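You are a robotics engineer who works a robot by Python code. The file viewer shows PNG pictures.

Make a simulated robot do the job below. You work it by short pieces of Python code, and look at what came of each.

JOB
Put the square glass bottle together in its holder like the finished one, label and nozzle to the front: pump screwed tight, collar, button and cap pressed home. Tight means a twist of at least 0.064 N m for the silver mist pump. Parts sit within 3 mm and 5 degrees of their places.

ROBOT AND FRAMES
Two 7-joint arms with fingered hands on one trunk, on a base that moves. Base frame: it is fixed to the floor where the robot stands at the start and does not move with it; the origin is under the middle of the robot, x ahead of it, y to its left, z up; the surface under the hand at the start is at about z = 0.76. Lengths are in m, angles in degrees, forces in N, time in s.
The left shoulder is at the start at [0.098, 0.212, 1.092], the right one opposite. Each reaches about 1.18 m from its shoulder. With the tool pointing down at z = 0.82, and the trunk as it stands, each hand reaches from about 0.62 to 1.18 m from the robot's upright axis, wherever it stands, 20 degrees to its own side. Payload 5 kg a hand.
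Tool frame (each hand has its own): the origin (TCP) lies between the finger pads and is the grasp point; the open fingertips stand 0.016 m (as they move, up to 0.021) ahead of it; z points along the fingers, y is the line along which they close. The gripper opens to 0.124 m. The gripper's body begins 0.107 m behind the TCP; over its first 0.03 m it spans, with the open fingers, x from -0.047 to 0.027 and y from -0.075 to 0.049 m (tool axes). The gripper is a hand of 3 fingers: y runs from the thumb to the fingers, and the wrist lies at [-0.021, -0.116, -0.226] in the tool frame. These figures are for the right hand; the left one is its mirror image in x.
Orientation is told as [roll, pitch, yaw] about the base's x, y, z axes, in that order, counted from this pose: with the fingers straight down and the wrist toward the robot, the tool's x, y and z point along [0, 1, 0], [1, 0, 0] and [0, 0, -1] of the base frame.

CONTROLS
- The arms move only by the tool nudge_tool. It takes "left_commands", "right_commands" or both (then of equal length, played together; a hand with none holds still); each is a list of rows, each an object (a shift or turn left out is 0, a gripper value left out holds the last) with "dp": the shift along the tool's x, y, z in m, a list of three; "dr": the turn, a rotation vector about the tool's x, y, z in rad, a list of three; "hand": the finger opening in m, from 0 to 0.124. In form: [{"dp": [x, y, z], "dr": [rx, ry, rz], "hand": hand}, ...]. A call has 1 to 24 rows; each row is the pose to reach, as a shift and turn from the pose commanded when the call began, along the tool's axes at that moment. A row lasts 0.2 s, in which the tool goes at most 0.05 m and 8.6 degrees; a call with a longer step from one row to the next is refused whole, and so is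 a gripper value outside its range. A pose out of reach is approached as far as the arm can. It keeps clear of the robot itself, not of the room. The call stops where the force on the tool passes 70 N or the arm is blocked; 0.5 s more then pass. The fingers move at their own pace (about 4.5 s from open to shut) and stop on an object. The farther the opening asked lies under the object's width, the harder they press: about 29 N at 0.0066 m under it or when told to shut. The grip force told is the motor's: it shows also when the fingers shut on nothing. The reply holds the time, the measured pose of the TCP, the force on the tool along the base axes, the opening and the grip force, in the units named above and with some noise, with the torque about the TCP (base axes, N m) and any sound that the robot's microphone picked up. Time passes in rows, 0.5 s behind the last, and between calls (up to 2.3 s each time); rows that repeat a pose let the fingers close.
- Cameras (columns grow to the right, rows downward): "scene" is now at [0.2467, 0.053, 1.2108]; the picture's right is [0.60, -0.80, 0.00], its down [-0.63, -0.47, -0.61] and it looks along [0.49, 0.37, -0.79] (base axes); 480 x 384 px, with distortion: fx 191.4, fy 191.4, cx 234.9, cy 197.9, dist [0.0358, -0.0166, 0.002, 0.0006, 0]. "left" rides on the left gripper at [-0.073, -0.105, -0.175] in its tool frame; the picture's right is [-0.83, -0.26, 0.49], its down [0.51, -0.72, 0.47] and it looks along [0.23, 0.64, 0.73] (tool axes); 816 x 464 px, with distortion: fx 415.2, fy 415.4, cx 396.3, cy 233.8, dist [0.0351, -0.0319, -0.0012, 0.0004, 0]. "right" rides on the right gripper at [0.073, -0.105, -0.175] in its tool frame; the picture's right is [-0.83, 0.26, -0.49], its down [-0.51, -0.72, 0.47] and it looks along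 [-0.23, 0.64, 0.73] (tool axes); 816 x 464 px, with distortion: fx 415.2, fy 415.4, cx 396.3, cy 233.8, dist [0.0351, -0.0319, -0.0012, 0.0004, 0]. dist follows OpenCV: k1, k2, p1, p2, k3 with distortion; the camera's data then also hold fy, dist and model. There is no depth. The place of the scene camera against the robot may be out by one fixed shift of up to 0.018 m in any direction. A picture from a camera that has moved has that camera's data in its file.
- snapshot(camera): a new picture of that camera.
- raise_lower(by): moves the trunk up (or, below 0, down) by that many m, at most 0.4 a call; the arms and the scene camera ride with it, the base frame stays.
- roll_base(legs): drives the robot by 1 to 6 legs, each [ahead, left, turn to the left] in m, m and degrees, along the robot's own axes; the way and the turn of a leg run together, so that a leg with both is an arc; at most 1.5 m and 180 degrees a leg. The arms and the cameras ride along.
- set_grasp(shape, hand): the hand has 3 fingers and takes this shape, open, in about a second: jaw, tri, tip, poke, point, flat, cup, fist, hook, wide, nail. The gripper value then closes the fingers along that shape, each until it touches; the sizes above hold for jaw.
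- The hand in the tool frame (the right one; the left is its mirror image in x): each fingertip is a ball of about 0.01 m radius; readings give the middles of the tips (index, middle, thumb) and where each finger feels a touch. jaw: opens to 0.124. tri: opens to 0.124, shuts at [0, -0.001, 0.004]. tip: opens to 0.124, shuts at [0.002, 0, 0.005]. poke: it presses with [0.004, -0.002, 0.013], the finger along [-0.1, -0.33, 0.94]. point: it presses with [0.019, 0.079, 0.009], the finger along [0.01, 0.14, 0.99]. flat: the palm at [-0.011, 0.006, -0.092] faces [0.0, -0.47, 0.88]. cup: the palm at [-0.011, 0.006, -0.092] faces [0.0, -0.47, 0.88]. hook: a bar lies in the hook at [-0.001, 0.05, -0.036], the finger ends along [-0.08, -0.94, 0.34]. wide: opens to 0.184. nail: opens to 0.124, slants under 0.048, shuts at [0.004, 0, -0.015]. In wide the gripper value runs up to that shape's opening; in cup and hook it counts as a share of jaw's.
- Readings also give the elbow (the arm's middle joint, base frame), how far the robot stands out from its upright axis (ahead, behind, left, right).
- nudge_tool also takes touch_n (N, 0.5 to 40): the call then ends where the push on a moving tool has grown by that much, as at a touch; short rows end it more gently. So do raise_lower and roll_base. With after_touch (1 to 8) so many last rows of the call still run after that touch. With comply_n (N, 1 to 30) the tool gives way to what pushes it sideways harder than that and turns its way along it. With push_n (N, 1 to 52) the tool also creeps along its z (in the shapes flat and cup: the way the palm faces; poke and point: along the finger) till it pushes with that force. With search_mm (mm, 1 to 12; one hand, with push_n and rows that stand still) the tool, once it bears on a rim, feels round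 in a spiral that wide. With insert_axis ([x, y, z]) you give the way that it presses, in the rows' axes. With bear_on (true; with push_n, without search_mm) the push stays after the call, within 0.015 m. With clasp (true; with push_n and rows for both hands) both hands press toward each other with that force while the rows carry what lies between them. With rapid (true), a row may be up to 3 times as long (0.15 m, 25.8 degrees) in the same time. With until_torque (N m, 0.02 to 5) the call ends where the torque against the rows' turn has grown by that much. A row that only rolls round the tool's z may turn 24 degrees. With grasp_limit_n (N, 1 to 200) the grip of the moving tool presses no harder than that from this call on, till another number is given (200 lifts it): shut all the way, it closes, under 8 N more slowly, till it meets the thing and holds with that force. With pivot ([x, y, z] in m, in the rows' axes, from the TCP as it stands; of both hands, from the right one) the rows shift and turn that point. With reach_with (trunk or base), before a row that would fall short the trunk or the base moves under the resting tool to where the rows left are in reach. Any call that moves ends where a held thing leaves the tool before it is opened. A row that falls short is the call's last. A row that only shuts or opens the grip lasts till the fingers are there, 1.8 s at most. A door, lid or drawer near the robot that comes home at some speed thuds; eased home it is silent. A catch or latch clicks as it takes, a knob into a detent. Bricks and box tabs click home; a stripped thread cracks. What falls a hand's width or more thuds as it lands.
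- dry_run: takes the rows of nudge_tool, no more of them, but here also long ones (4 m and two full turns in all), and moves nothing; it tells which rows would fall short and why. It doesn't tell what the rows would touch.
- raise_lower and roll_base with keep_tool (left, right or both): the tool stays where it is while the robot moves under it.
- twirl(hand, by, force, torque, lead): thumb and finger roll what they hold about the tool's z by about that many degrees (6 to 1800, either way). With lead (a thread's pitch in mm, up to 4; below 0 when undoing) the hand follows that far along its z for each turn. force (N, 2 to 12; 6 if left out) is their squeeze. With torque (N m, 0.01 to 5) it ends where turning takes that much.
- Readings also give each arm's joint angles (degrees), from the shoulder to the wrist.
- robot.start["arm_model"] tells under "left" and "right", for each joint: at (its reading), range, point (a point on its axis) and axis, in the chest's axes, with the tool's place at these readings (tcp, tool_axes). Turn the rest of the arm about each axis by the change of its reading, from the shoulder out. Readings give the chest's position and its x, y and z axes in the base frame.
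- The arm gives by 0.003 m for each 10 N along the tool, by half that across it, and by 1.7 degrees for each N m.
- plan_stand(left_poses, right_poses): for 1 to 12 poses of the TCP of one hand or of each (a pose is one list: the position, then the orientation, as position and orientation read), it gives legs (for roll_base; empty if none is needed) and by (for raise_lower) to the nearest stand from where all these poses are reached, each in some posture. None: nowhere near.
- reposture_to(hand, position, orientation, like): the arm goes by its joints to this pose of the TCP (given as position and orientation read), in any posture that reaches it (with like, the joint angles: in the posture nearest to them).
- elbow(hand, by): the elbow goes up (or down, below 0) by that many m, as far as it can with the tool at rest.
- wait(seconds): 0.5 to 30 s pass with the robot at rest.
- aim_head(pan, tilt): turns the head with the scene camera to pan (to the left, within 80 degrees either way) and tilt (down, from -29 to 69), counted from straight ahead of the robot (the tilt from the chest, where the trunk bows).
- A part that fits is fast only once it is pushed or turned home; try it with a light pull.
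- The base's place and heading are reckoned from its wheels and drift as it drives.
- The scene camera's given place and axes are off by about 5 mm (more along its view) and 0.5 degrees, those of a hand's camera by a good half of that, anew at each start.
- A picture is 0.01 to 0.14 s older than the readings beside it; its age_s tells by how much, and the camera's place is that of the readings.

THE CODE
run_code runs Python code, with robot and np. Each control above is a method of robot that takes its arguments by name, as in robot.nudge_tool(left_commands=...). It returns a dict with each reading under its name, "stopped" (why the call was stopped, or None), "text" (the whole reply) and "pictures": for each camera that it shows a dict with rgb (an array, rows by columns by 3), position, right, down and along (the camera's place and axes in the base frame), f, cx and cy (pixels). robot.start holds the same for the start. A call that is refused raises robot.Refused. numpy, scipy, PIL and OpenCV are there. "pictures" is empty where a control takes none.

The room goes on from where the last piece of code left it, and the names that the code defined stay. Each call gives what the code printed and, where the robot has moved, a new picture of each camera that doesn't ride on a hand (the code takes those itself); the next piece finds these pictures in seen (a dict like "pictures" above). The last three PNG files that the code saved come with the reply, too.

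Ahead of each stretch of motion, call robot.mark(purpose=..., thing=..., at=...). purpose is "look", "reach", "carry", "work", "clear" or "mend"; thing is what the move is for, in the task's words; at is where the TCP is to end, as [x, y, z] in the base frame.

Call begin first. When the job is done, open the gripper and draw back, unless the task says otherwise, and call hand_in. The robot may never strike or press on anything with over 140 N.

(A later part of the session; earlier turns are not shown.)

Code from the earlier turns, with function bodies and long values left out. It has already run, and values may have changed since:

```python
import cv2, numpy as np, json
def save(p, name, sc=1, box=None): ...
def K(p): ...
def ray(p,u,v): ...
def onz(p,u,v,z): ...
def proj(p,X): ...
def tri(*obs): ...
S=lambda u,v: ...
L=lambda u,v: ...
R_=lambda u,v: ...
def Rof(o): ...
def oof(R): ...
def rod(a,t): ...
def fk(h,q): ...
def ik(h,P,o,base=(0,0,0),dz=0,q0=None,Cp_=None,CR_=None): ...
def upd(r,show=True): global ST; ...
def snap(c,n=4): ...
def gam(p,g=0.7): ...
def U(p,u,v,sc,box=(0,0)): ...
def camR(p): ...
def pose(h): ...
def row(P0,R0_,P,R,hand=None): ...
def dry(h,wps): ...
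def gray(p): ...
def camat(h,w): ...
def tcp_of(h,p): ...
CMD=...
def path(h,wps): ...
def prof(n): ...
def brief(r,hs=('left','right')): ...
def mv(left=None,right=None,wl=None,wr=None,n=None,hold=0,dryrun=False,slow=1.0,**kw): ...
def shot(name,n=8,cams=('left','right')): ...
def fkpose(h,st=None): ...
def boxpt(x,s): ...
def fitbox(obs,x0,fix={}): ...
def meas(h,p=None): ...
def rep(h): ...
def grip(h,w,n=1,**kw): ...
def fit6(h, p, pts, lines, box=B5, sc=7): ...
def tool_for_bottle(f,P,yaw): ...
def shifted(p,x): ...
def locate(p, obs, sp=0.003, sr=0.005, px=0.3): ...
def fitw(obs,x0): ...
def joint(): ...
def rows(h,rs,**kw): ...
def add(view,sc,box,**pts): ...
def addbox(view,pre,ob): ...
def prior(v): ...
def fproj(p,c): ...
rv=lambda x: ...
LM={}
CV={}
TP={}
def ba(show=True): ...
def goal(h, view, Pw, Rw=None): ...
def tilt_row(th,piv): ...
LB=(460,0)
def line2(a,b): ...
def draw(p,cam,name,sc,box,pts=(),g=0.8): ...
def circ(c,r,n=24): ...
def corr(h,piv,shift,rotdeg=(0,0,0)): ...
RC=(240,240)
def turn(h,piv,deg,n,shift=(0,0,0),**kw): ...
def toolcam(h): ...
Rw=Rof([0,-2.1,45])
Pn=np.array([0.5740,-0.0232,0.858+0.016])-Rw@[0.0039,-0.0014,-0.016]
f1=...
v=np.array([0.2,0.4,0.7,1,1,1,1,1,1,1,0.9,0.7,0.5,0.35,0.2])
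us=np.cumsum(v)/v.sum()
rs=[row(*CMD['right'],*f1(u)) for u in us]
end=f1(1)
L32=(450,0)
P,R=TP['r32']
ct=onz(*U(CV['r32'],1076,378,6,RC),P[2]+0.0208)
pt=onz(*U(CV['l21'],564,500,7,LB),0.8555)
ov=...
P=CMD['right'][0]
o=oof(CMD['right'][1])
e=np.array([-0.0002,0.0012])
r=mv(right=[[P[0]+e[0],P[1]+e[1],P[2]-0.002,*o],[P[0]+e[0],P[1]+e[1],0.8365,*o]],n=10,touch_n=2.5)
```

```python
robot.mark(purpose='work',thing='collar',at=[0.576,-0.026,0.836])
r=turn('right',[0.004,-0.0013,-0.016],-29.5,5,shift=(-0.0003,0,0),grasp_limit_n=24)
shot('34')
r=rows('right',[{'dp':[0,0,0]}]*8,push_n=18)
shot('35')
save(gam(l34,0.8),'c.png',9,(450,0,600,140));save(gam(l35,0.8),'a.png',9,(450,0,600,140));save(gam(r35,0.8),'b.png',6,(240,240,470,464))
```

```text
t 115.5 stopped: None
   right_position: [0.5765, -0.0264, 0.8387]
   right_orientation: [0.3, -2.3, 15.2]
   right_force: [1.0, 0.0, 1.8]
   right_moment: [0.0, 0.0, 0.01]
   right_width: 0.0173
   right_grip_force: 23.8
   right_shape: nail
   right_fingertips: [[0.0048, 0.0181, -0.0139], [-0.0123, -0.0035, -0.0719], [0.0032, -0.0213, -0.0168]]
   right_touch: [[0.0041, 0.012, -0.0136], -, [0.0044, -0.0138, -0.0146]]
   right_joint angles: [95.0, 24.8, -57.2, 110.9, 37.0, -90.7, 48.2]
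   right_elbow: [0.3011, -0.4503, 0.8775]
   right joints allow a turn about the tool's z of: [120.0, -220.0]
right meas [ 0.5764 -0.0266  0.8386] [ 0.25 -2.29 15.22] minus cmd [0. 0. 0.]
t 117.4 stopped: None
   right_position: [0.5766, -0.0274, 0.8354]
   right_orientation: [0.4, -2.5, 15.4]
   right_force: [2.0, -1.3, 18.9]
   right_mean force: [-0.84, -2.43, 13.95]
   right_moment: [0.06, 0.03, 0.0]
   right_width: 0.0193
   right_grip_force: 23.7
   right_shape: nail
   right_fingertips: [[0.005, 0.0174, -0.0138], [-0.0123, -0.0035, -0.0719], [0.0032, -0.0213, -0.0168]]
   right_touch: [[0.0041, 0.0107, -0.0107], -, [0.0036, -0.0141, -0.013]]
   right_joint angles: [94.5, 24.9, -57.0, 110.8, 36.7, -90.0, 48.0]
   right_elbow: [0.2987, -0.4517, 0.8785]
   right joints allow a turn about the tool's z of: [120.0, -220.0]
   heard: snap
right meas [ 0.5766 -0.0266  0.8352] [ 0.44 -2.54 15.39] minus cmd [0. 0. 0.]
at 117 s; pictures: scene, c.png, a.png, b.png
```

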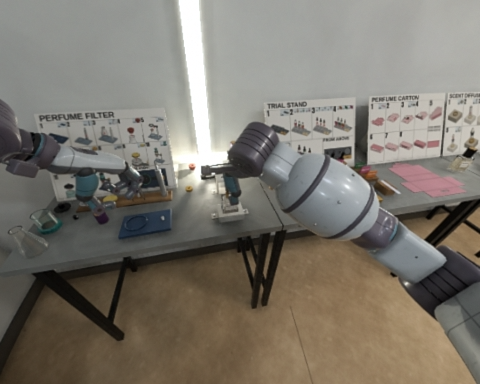

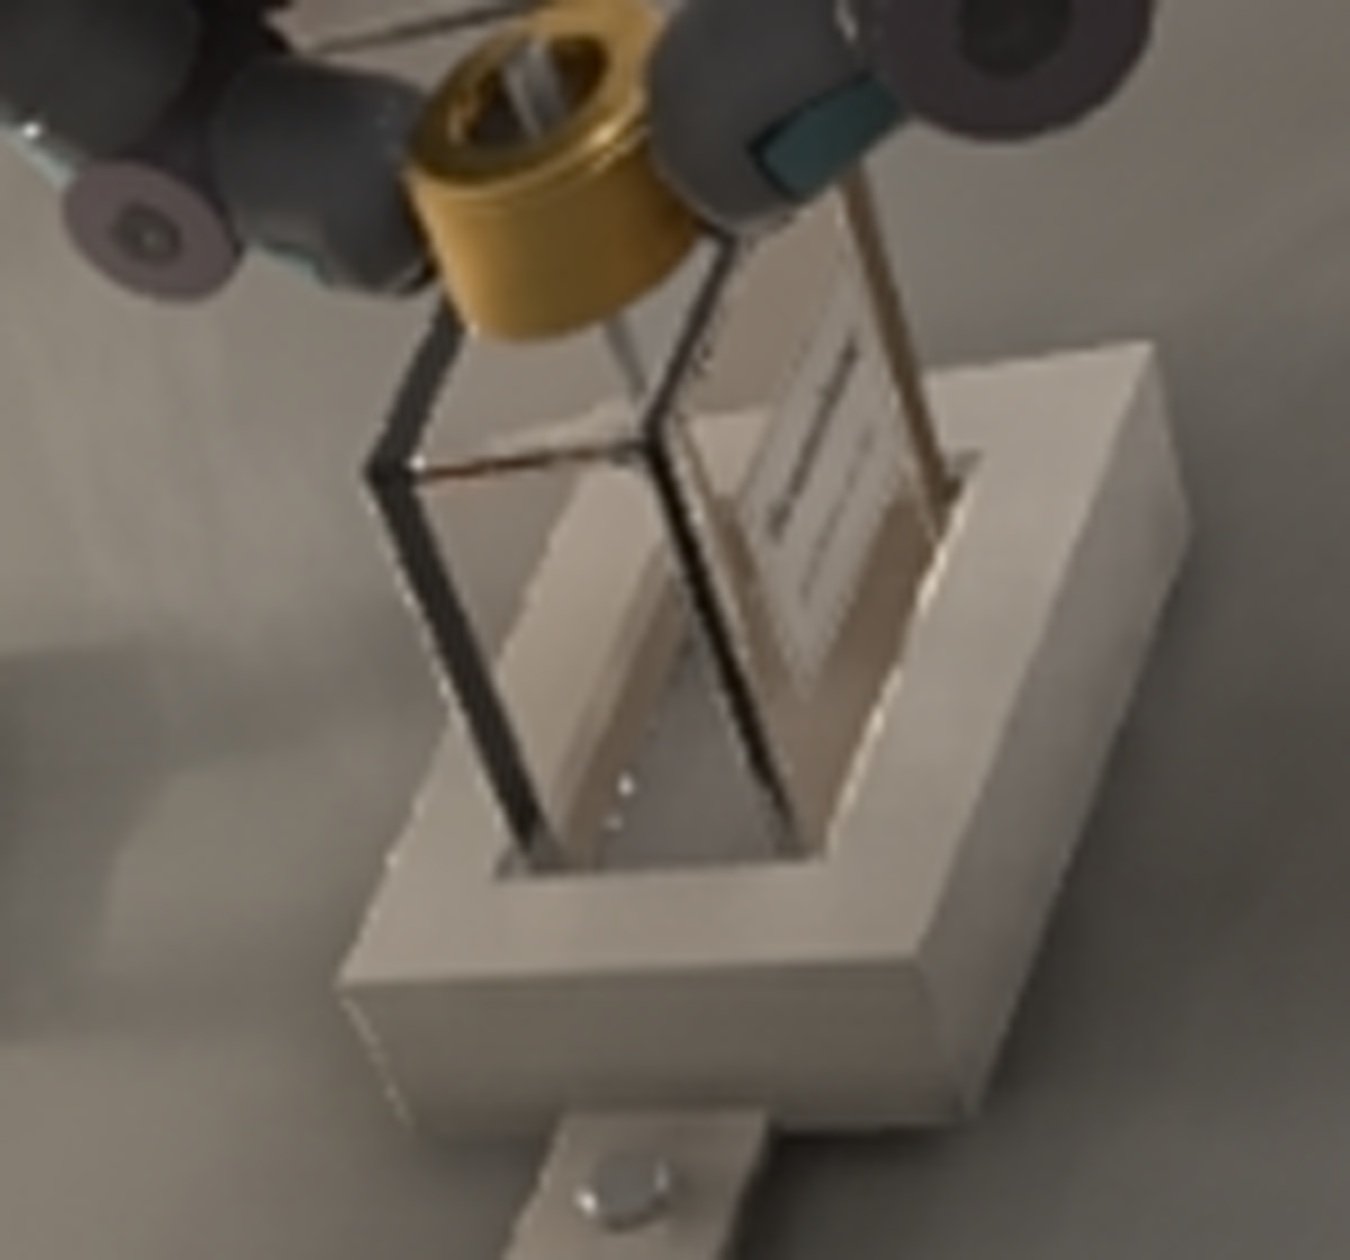

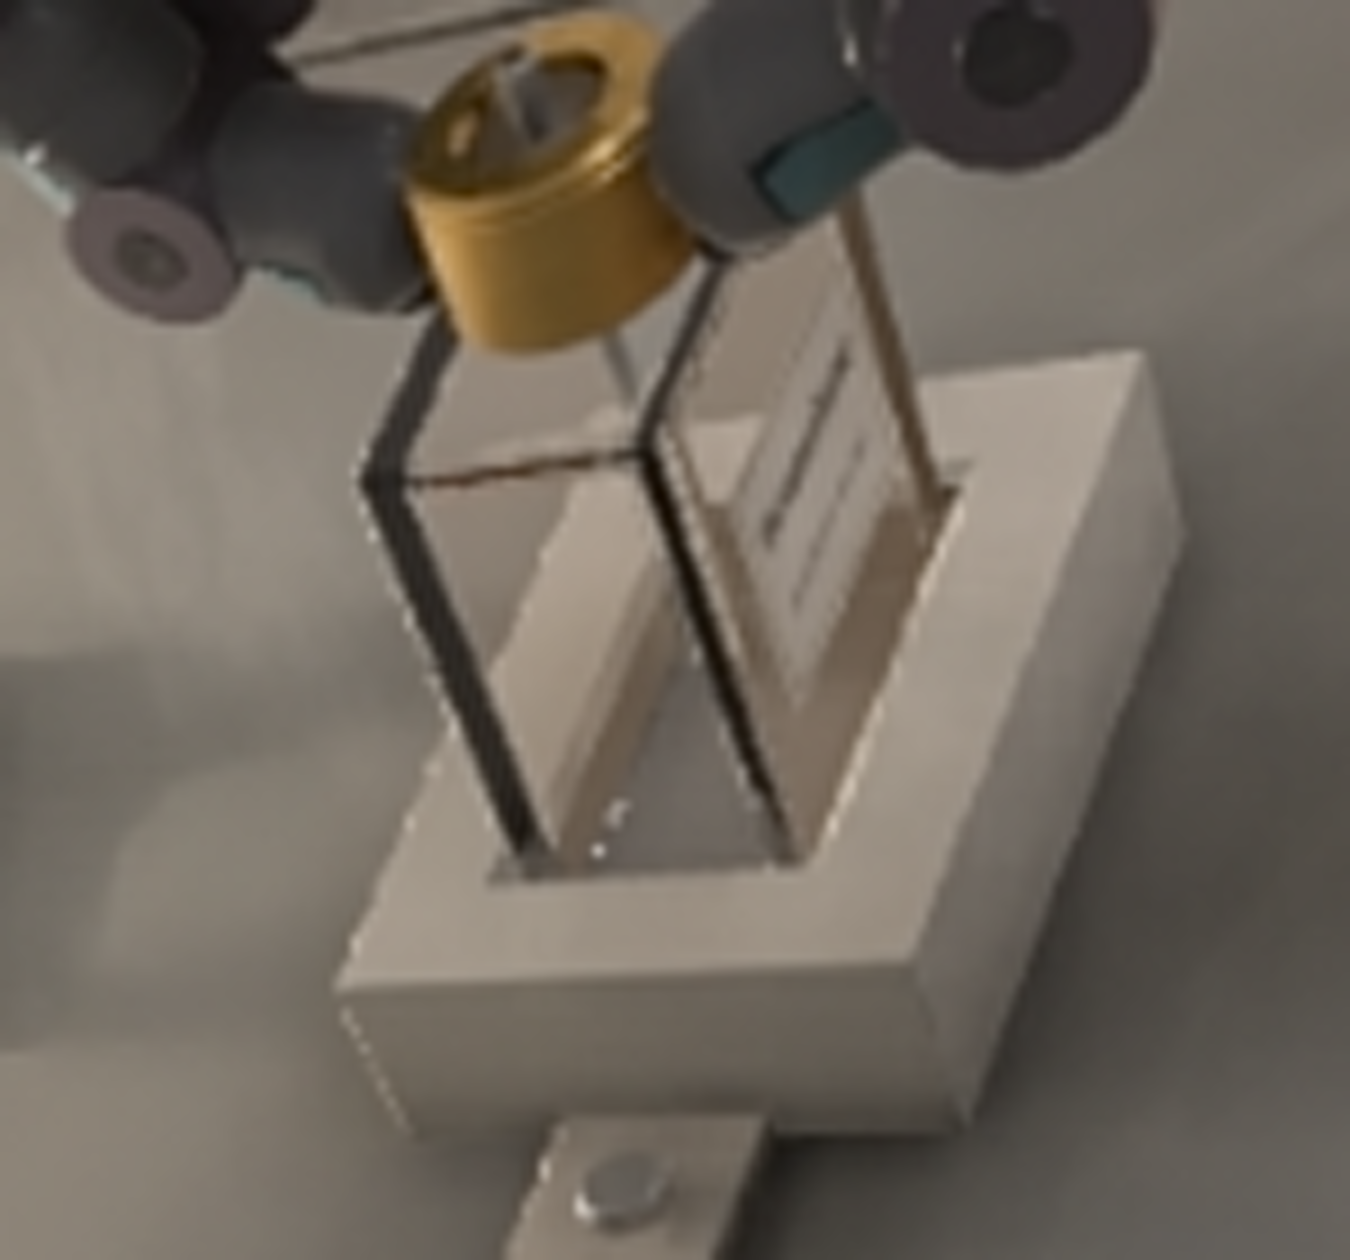

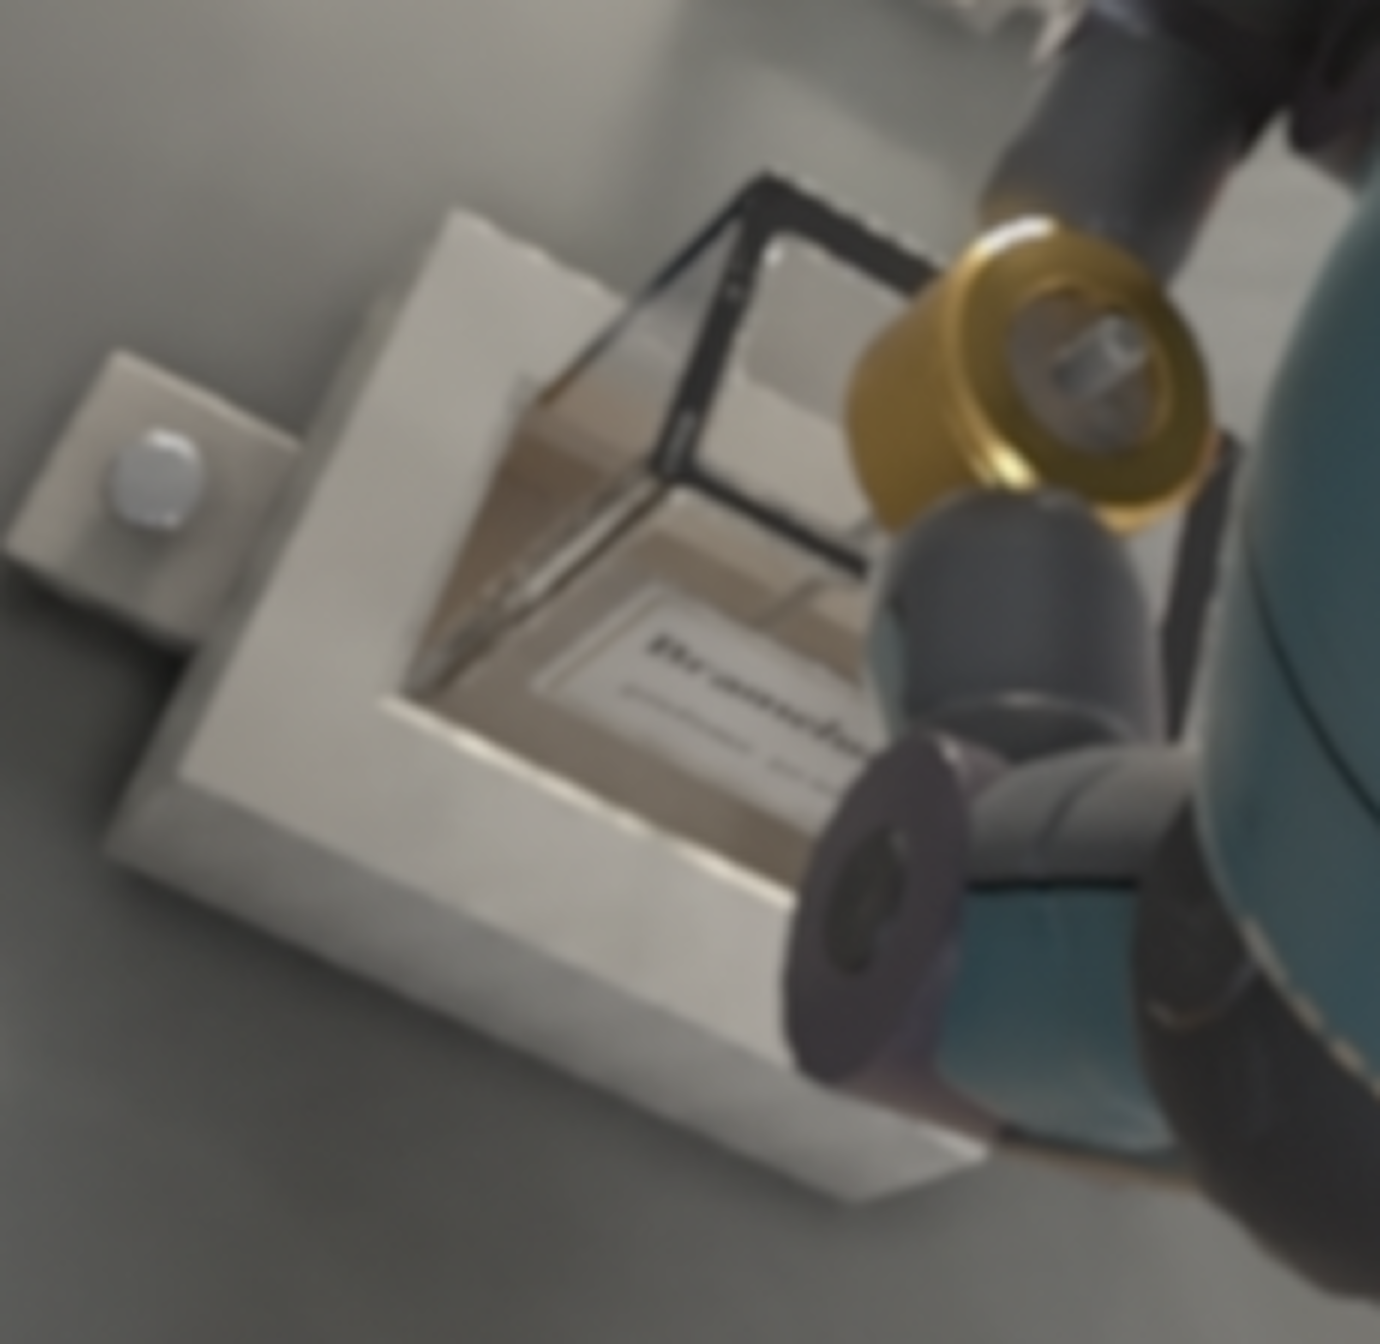

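```python
up=CMD['right'][1].T@[0,0,1]
r=rows('right',[{'dp':list(up*d)} for d in (0.002,0.004,0.0055)],grasp_limit_n=12)
shot('36')
save(gam(l36,0.8),'a.png',9,(450,0,600,140));save(gam(r36,0.8),'b.png',6,(240,240,470,464))
```

```text
t 118.4 stopped: None
   right_position: [0.5768, -0.027, 0.8354]
   right_orientation: [0.3, -2.2, 15.3]
   right_force: [1.0, -1.3, 6.8]
   right_moment: [0.08, -0.04, -0.01]
   right_width: 0.0195
   right_grip_force: 11.9
   right_shape: nail
   right_fingertips: [[0.005, 0.0174, -0.0138], [-0.0123, -0.0035, -0.0719], [0.0028, -0.0219, -0.0171]]
   right_touch: [[0.0031, 0.0109, -0.0141], -, [0.0031, -0.0142, -0.0171]]
   right_joint angles: [94.6, 24.8, -57.0, 110.8, 36.8, -90.4, 48.0]
   right_elbow: [0.3004, -0.4511, 0.8774]
   right joints allow a turn about the tool's z of: [120.0, -220.0]
right meas [ 0.5765 -0.0264  0.8354] [ 0.34 -2.27 15.3 ] minus cmd [0. 0. 0.]
at 118 s; pictures: scene, a.png, b.png
```

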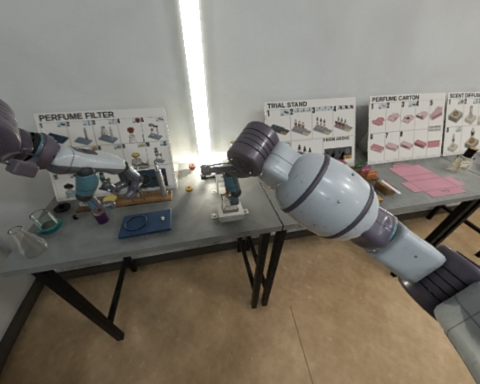

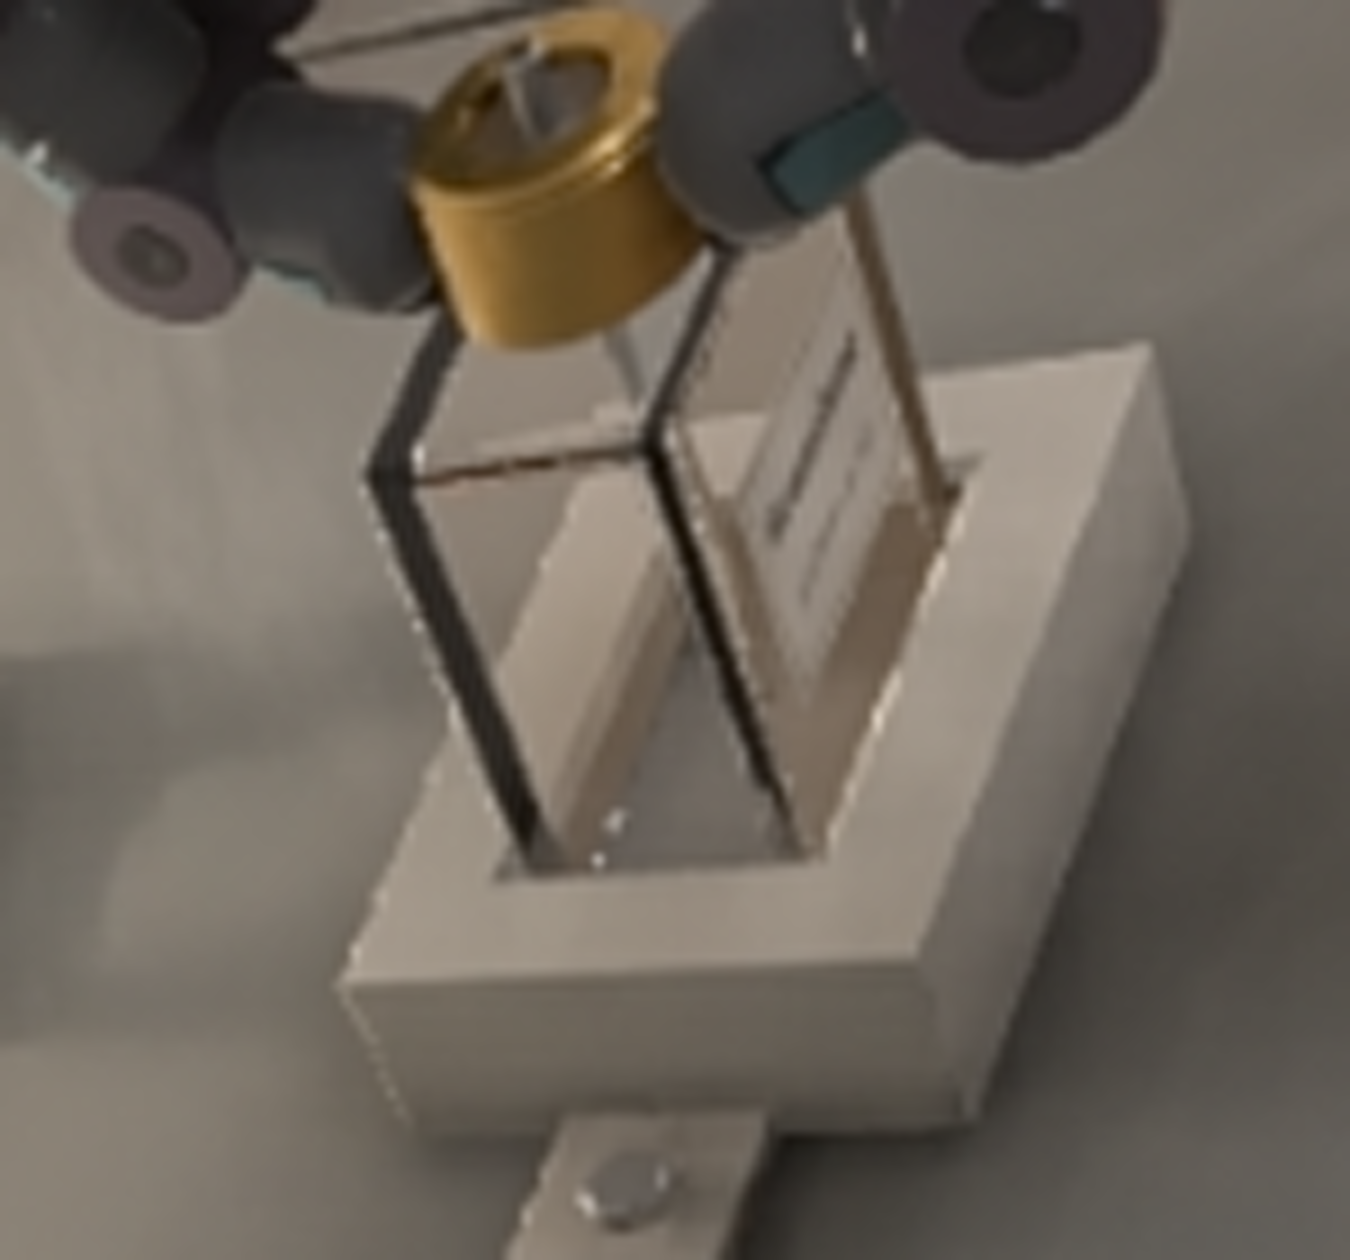

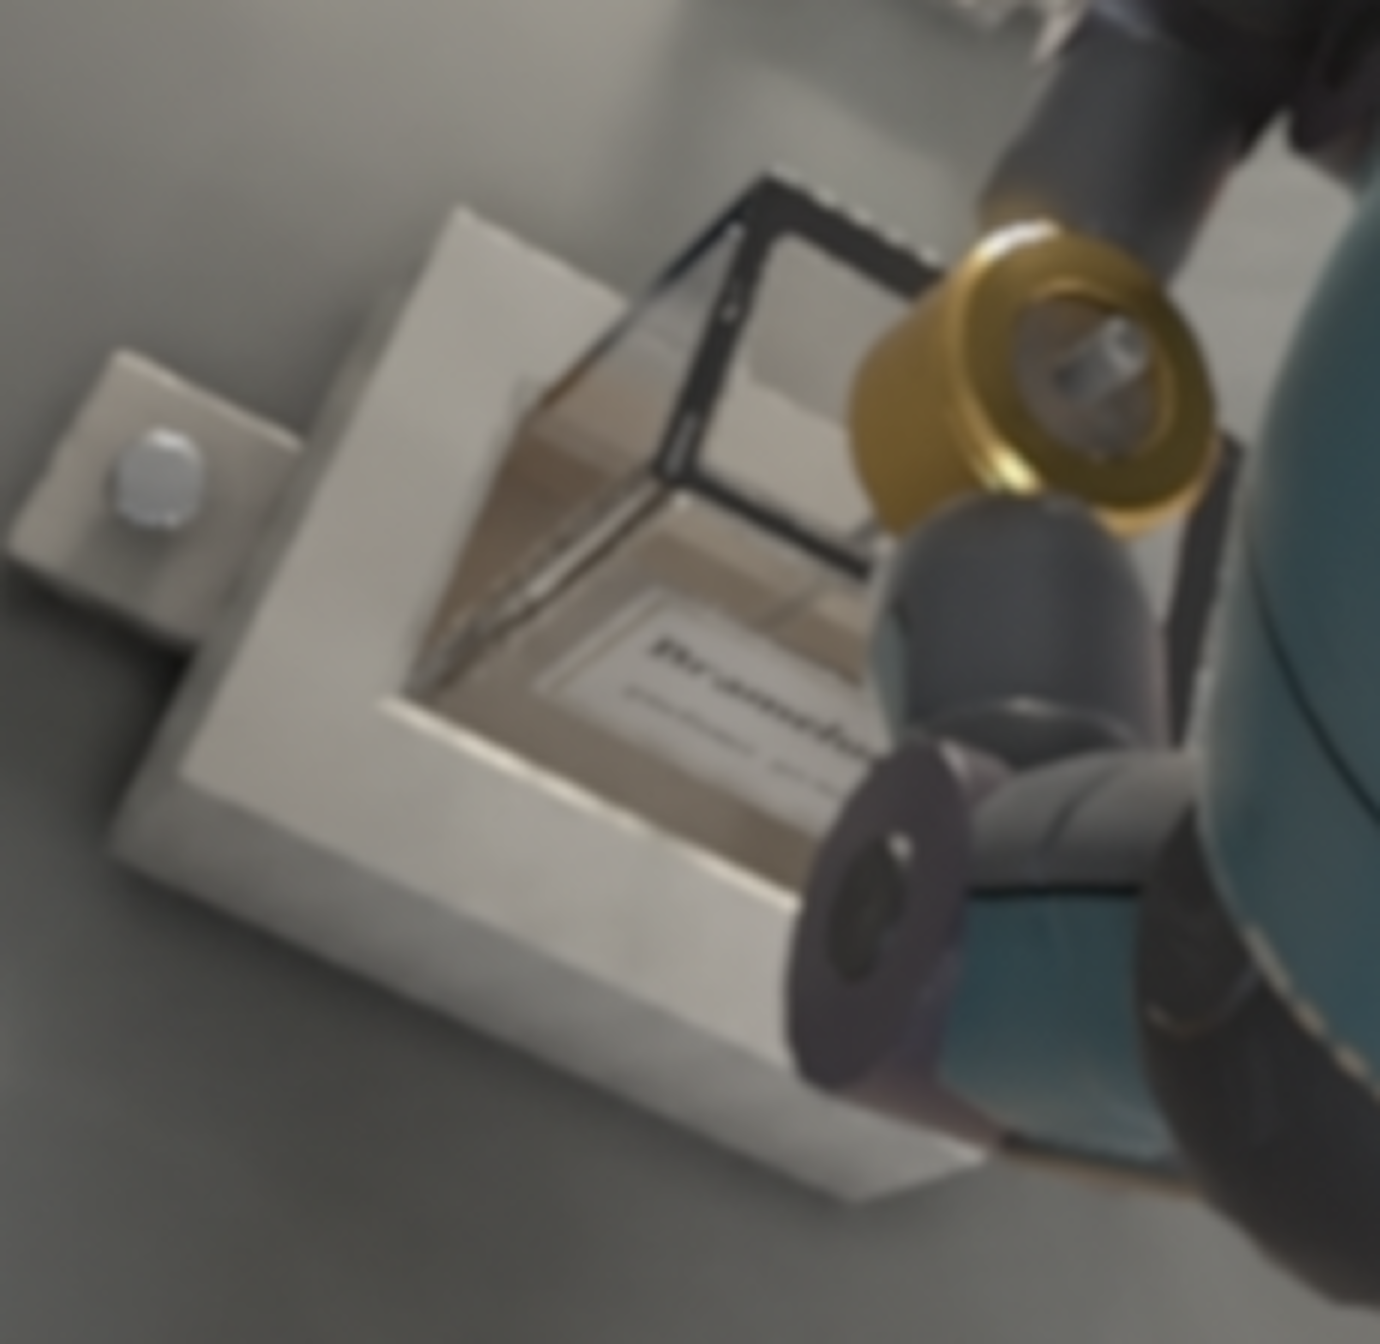

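```python
r=rows('right',[{'dp':list(up*d)} for d in (0.003,0.005,0.007)])
shot('37')
save(gam(l37,0.8),'a.png',9,(450,0,600,140));save(gam(r37,0.8),'b.png',6,(240,240,470,464))
```

```text
t 119.4 stopped: None
   right_position: [0.5768, -0.0262, 0.8371]
   right_orientation: [0.2, -2.0, 15.4]
   right_force: [0.7, 0.4, -1.0]
   right_moment: [-0.01, -0.05, -0.02]
   right_width: 0.0175
   right_grip_force: 12.1
   right_shape: nail
   right_fingertips: [[0.0051, 0.0178, -0.0138], [-0.0123, -0.0035, -0.0719], [0.0031, -0.022, -0.0159]]
   right_touch: [[0.0042, 0.0107, -0.0146], -, [0.0041, -0.0141, -0.0171]]
   right_joint angles: [94.8, 24.7, -56.9, 110.7, 37.1, -90.7, 47.8]
   right_elbow: [0.2954, -0.4491, 0.8835]
   right joints allow a turn about the tool's z of: [120.0, -220.0]
right meas [ 0.5764 -0.0262  0.8374] [ 0.17 -2.06 15.39] minus cmd [0. 0. 0.]
at 119 s; pictures: scene, a.png, b.png
```

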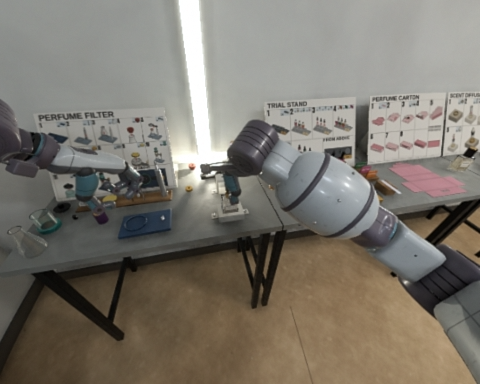

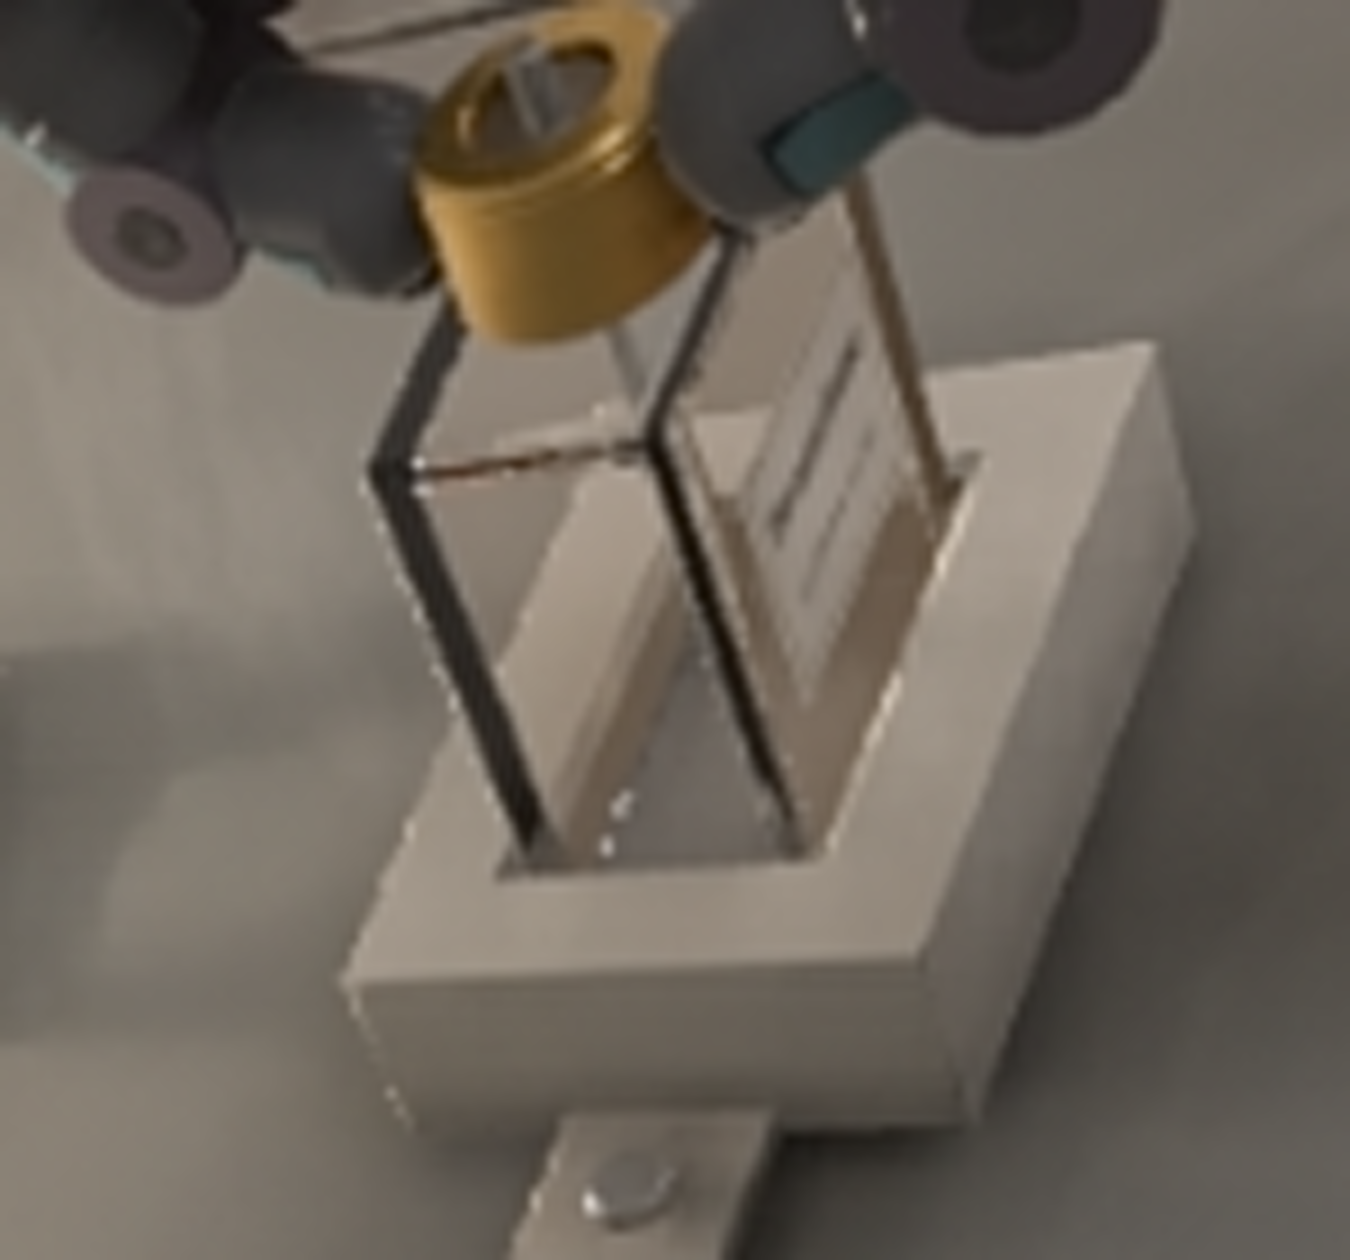

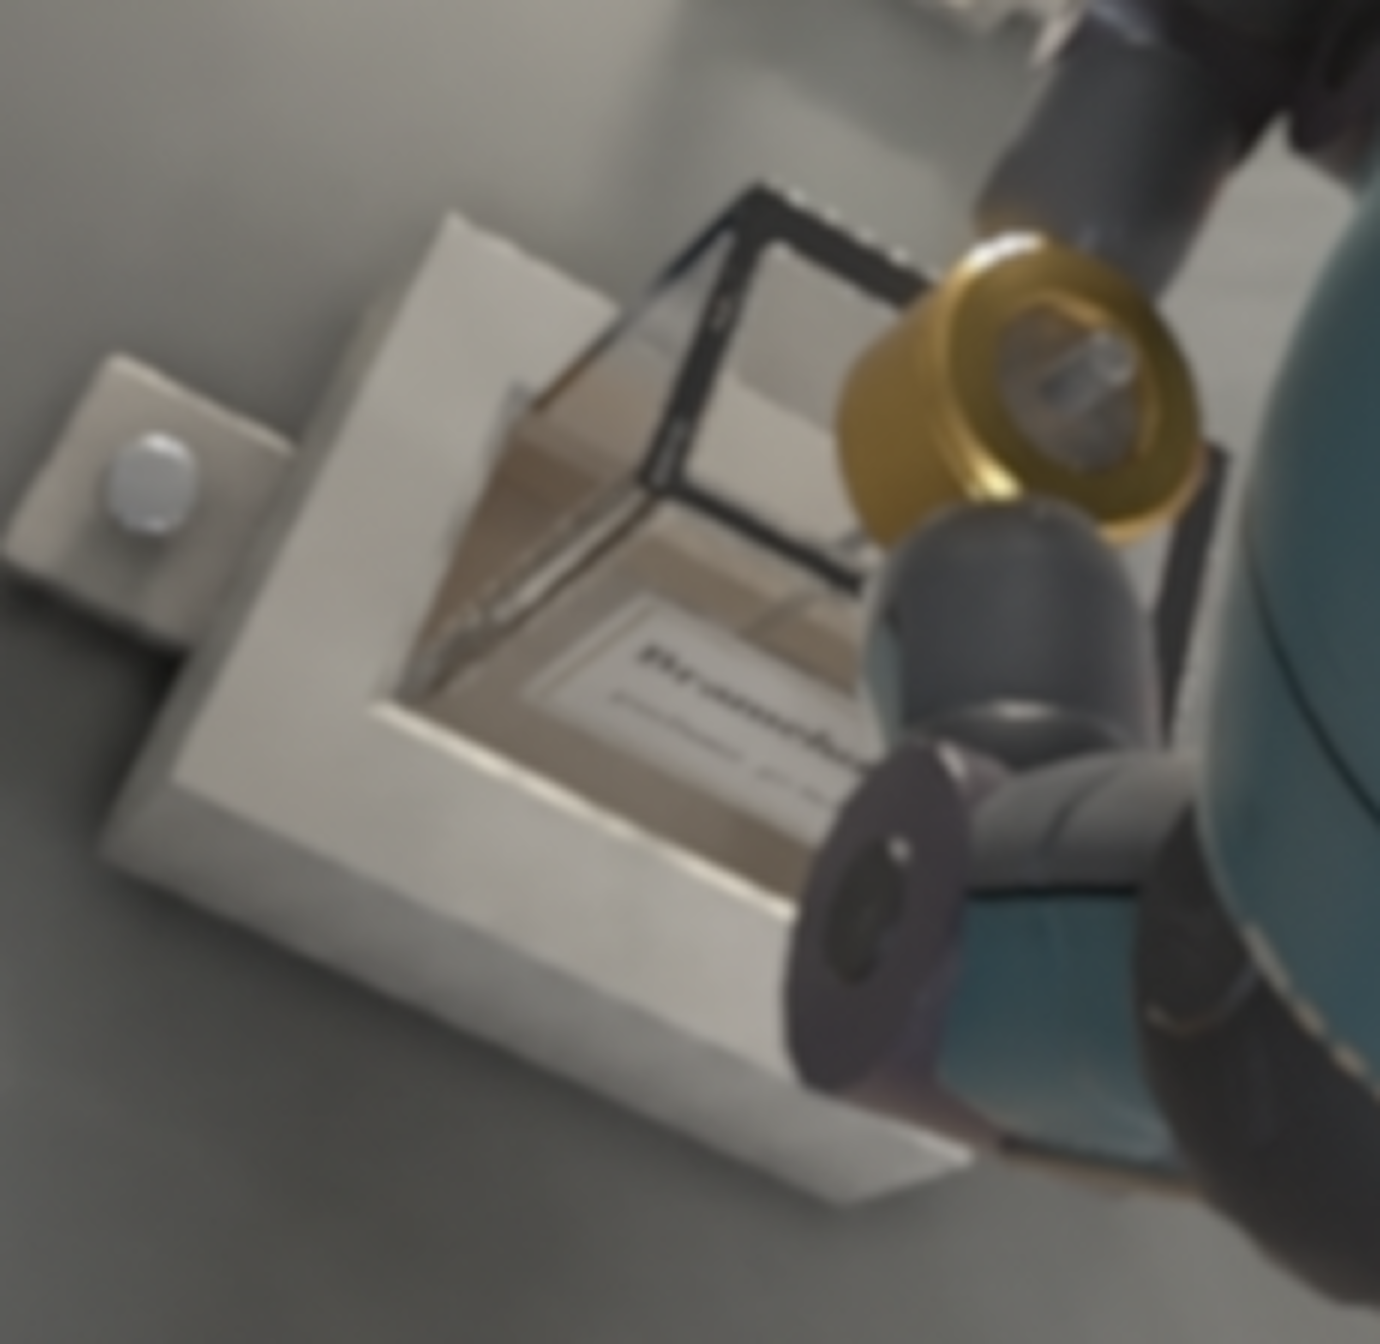

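```python
c5=CV['l5']
print('sieve rim',[np.linalg.norm((onz(*U(c5,*uv,1.5),0.7807)-LM['sieve'])[:2]).round(4) for uv in ((798,186),(908,160),(870,134))],LM['sieve'],LM['btn'],LM['cap'])
print('lid knob',tri(U(CV['l4'],754,223,1.5),U(c5,708,135,1.5),U(CV['l3'],730,270,1.5)),'beaker',tri(U(CV['l4'],634,303,1.5),U(c5,564,215,1.5),U(CV['l3'],699,347,1.5)))
# index joints of the nail shape, from the side view of the right hand
P,R=TP['r16']
for nme,uv in dict(DIP=(297,706),DIPlow=(305,762),PIP=(48,630),thumbIP=(983,217)).items():
    o_,d_=ray(*U(CV['l17'],*uv,7,(290,10)));o_=R.T@(o_-P);d_=R.T@d_;print(nme,o_+d_*(0.018-o_[0])/d_[0])
save(gam(l5,0.6),'a.png',24,(472,170,512,210))
pts=[[0.574,-0.023,0.787],[0.574,-0.023,0.857],[0.574,-0.023,0.905]]
for w in ([0.55,-0.21,0.88,0,0,28],[0.56,-0.2,0.89,0,0,30],[0.565,-0.2,0.9,0,0,33]):
    c=camat('right',w);d=np.array(pts[1])-c['position'];print(w,c['position'],np.degrees(np.arctan2(d[1],d[0])).round(),np.linalg.norm(d).round(3),(proj(c,pts)).round().tolist())
```

```text
sieve rim [np.float64(0.0221), np.float64(0.0206), np.float64(0.0216)] [0.5888 0.4808 0.7818] [0.5258 0.4836 0.7759] [0.5208 0.3893 0.8002]
lid knob (array([0.5682, 0.5583, 0.7847]), [0.0003, 0.0015, 0.0013]) beaker (array([0.4866, 0.5377, 0.8196]), [0.0005, 0.0004, 0.0001])
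DIP [ 0.018   0.0421 -0.025 ]
DIPlow [ 0.018   0.0461 -0.0181]
PIP [ 0.018   0.0588 -0.0498]
thumbIP [ 0.018  -0.0537 -0.0303]
[0.55, -0.21, 0.88, 0, 0, 28] [ 0.4235 -0.1948  1.055 ] 49.0 0.302 [[206.0, 141.0], [223.0, 71.0], [240.0, 4.0]]
[0.56, -0.2, 0.89, 0, 0, 30] [ 0.433  -0.1893  1.065 ] 50.0 0.301 [[207.0, 162.0], [225.0, 96.0], [241.0, 34.0]]
[0.565, -0.2, 0.9, 0, 0, 33] [ 0.4376 -0.1959  1.075 ] 52.0 0.31 [[211.0, 169.0], [228.0, 107.0], [244.0, 49.0]]
at 119 s; pictures: a.png
```

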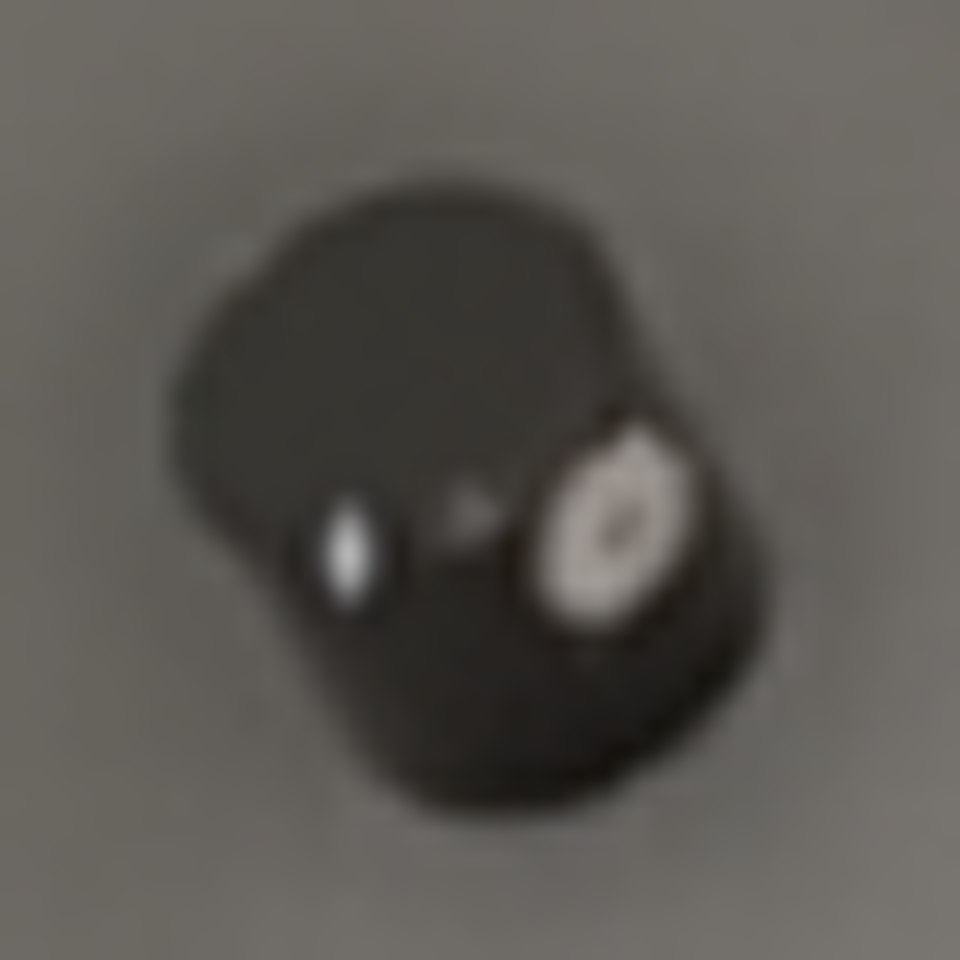

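```python
robot.mark(purpose='clear',thing='collar',at=[0.56,-0.2,0.89])
r=grip('right',0.036)
ob_=[0,-2.5,48];Rw=Rof(ob_)
Pp=np.array([0.5258,0.4836,0.786+0.016])-Rw@[-0.004,-0.0012,-0.016];print(Pp)
robot.mark(purpose='reach',thing='button',at=[float(Pp[0]),float(Pp[1]),0.756])
P=CMD['right'][0];o=oof(CMD['right'][1])
a=dict(left=[[0.505,0.44,0.865,0,-2,42],[Pp[0],Pp[1],0.83,*ob_],[*Pp,*ob_]],right=[[P[0],P[1],0.878,*o],[0.56,-0.2,0.89,0,0,30]])
r=mv(**a,dryrun=True);assert 'every row is in reach' in r['text']
r=mv(**a,n=14);rep('left');rep('right')
shot('38')
save(gam(l38),'l.png',1.5);save(gam(r38,0.8),'r.png',6,(110,40,310,250));save(gam(l38,0.6),'a.png',8,(335,230,475,380))
```

```text
t 120.8 stopped: None
   right_position: [0.5769, -0.027, 0.8386]
   right_orientation: [0.2, -2.0, 15.4]
   right_force: [0.0, -0.2, 0.6]
   right_mean force: [0.16, -0.23, -0.43]
   right_moment: [-0.01, 0.03, -0.02]
   right_width: 0.0369
   right_grip_force: 0.1
   right_shape: nail
   right_fingertips: [[0.0043, 0.0276, -0.0141], [-0.0121, -0.004, -0.0585], [0.0027, -0.0288, -0.0163]]
   right_joint angles: [94.9, 24.7, -56.9, 110.7, 37.1, -90.7, 47.8]
   right_elbow: [0.3002, -0.4509, 0.8802]
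   right joints allow a turn about the tool's z of: [120.0, -220.0]
[0.5241 0.4877 0.7861]
13 rows every row is in reach
left fingertips at the last pose, as now bent (base frame): [[0.545, 0.5, 0.798], [0.513, 0.492, 0.839], [0.513, 0.468, 0.799]]
right fingertips at the last pose, as now bent (base frame): [[0.584, -0.182, 0.906], [0.565, -0.212, 0.951], [0.535, -0.211, 0.908]]
t 124.1 stopped: None
   left_position: [0.5259, 0.4888, 0.7875]
   left_orientation: [-0.3, -2.3, 47.5]
   left_force: [0.4, 0.9, -0.5]
   left_moment: [0.01, 0.03, 0.0]
   left_width: 0.0248
   left_grip_force: 0.0
   left_shape: nail
   left_fingertips: [[-0.0055, 0.0221, -0.0139], [0.0125, -0.0036, -0.0561], [-0.0026, -0.0224, -0.0158]]
   left_joint angles: [-11.1, 104.3, 29.4, 113.6, 49.4, -68.9, 97.7]
   left_elbow: [0.0622, 0.6126, 1.1606]
   right_position: [0.5618, -0.1993, 0.8935]
   right_orientation: [0.1, 0.5, 30.3]
   right_force: [0.4, -0.2, -0.7]
   right_moment: [0.02, -0.03, -0.01]
   right_width: 0.0355
   right_grip_force: 0.0
   right_shape: nail
   right_fingertips: [[0.0043, 0.0276, -0.0141], [-0.0131, -0.0037, -0.0578], [0.0027, -0.0288, -0.0163]]
   right_joint angles: [94.0, 43.1, -45.3, 113.8, 60.9, -84.4, 22.7]
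   right_elbow: [0.2261, -0.582, 0.9207]
   left joints allow a turn about the tool's z of: [240.0, -100.0]
   right joints allow a turn about the tool's z of: [140.0, -190.0]
left meas [0.5267 0.4885 0.7869] [-0.3  -2.41 47.51] minus cmd [0.0026 0.0008 0.0008]
right meas [ 0.5617 -0.1989  0.8933] [ 0.1   0.46 30.28] minus cmd [0.0017 0.0011 0.0033]
at 124 s; pictures: scene, l.png, r.png, a.png
```

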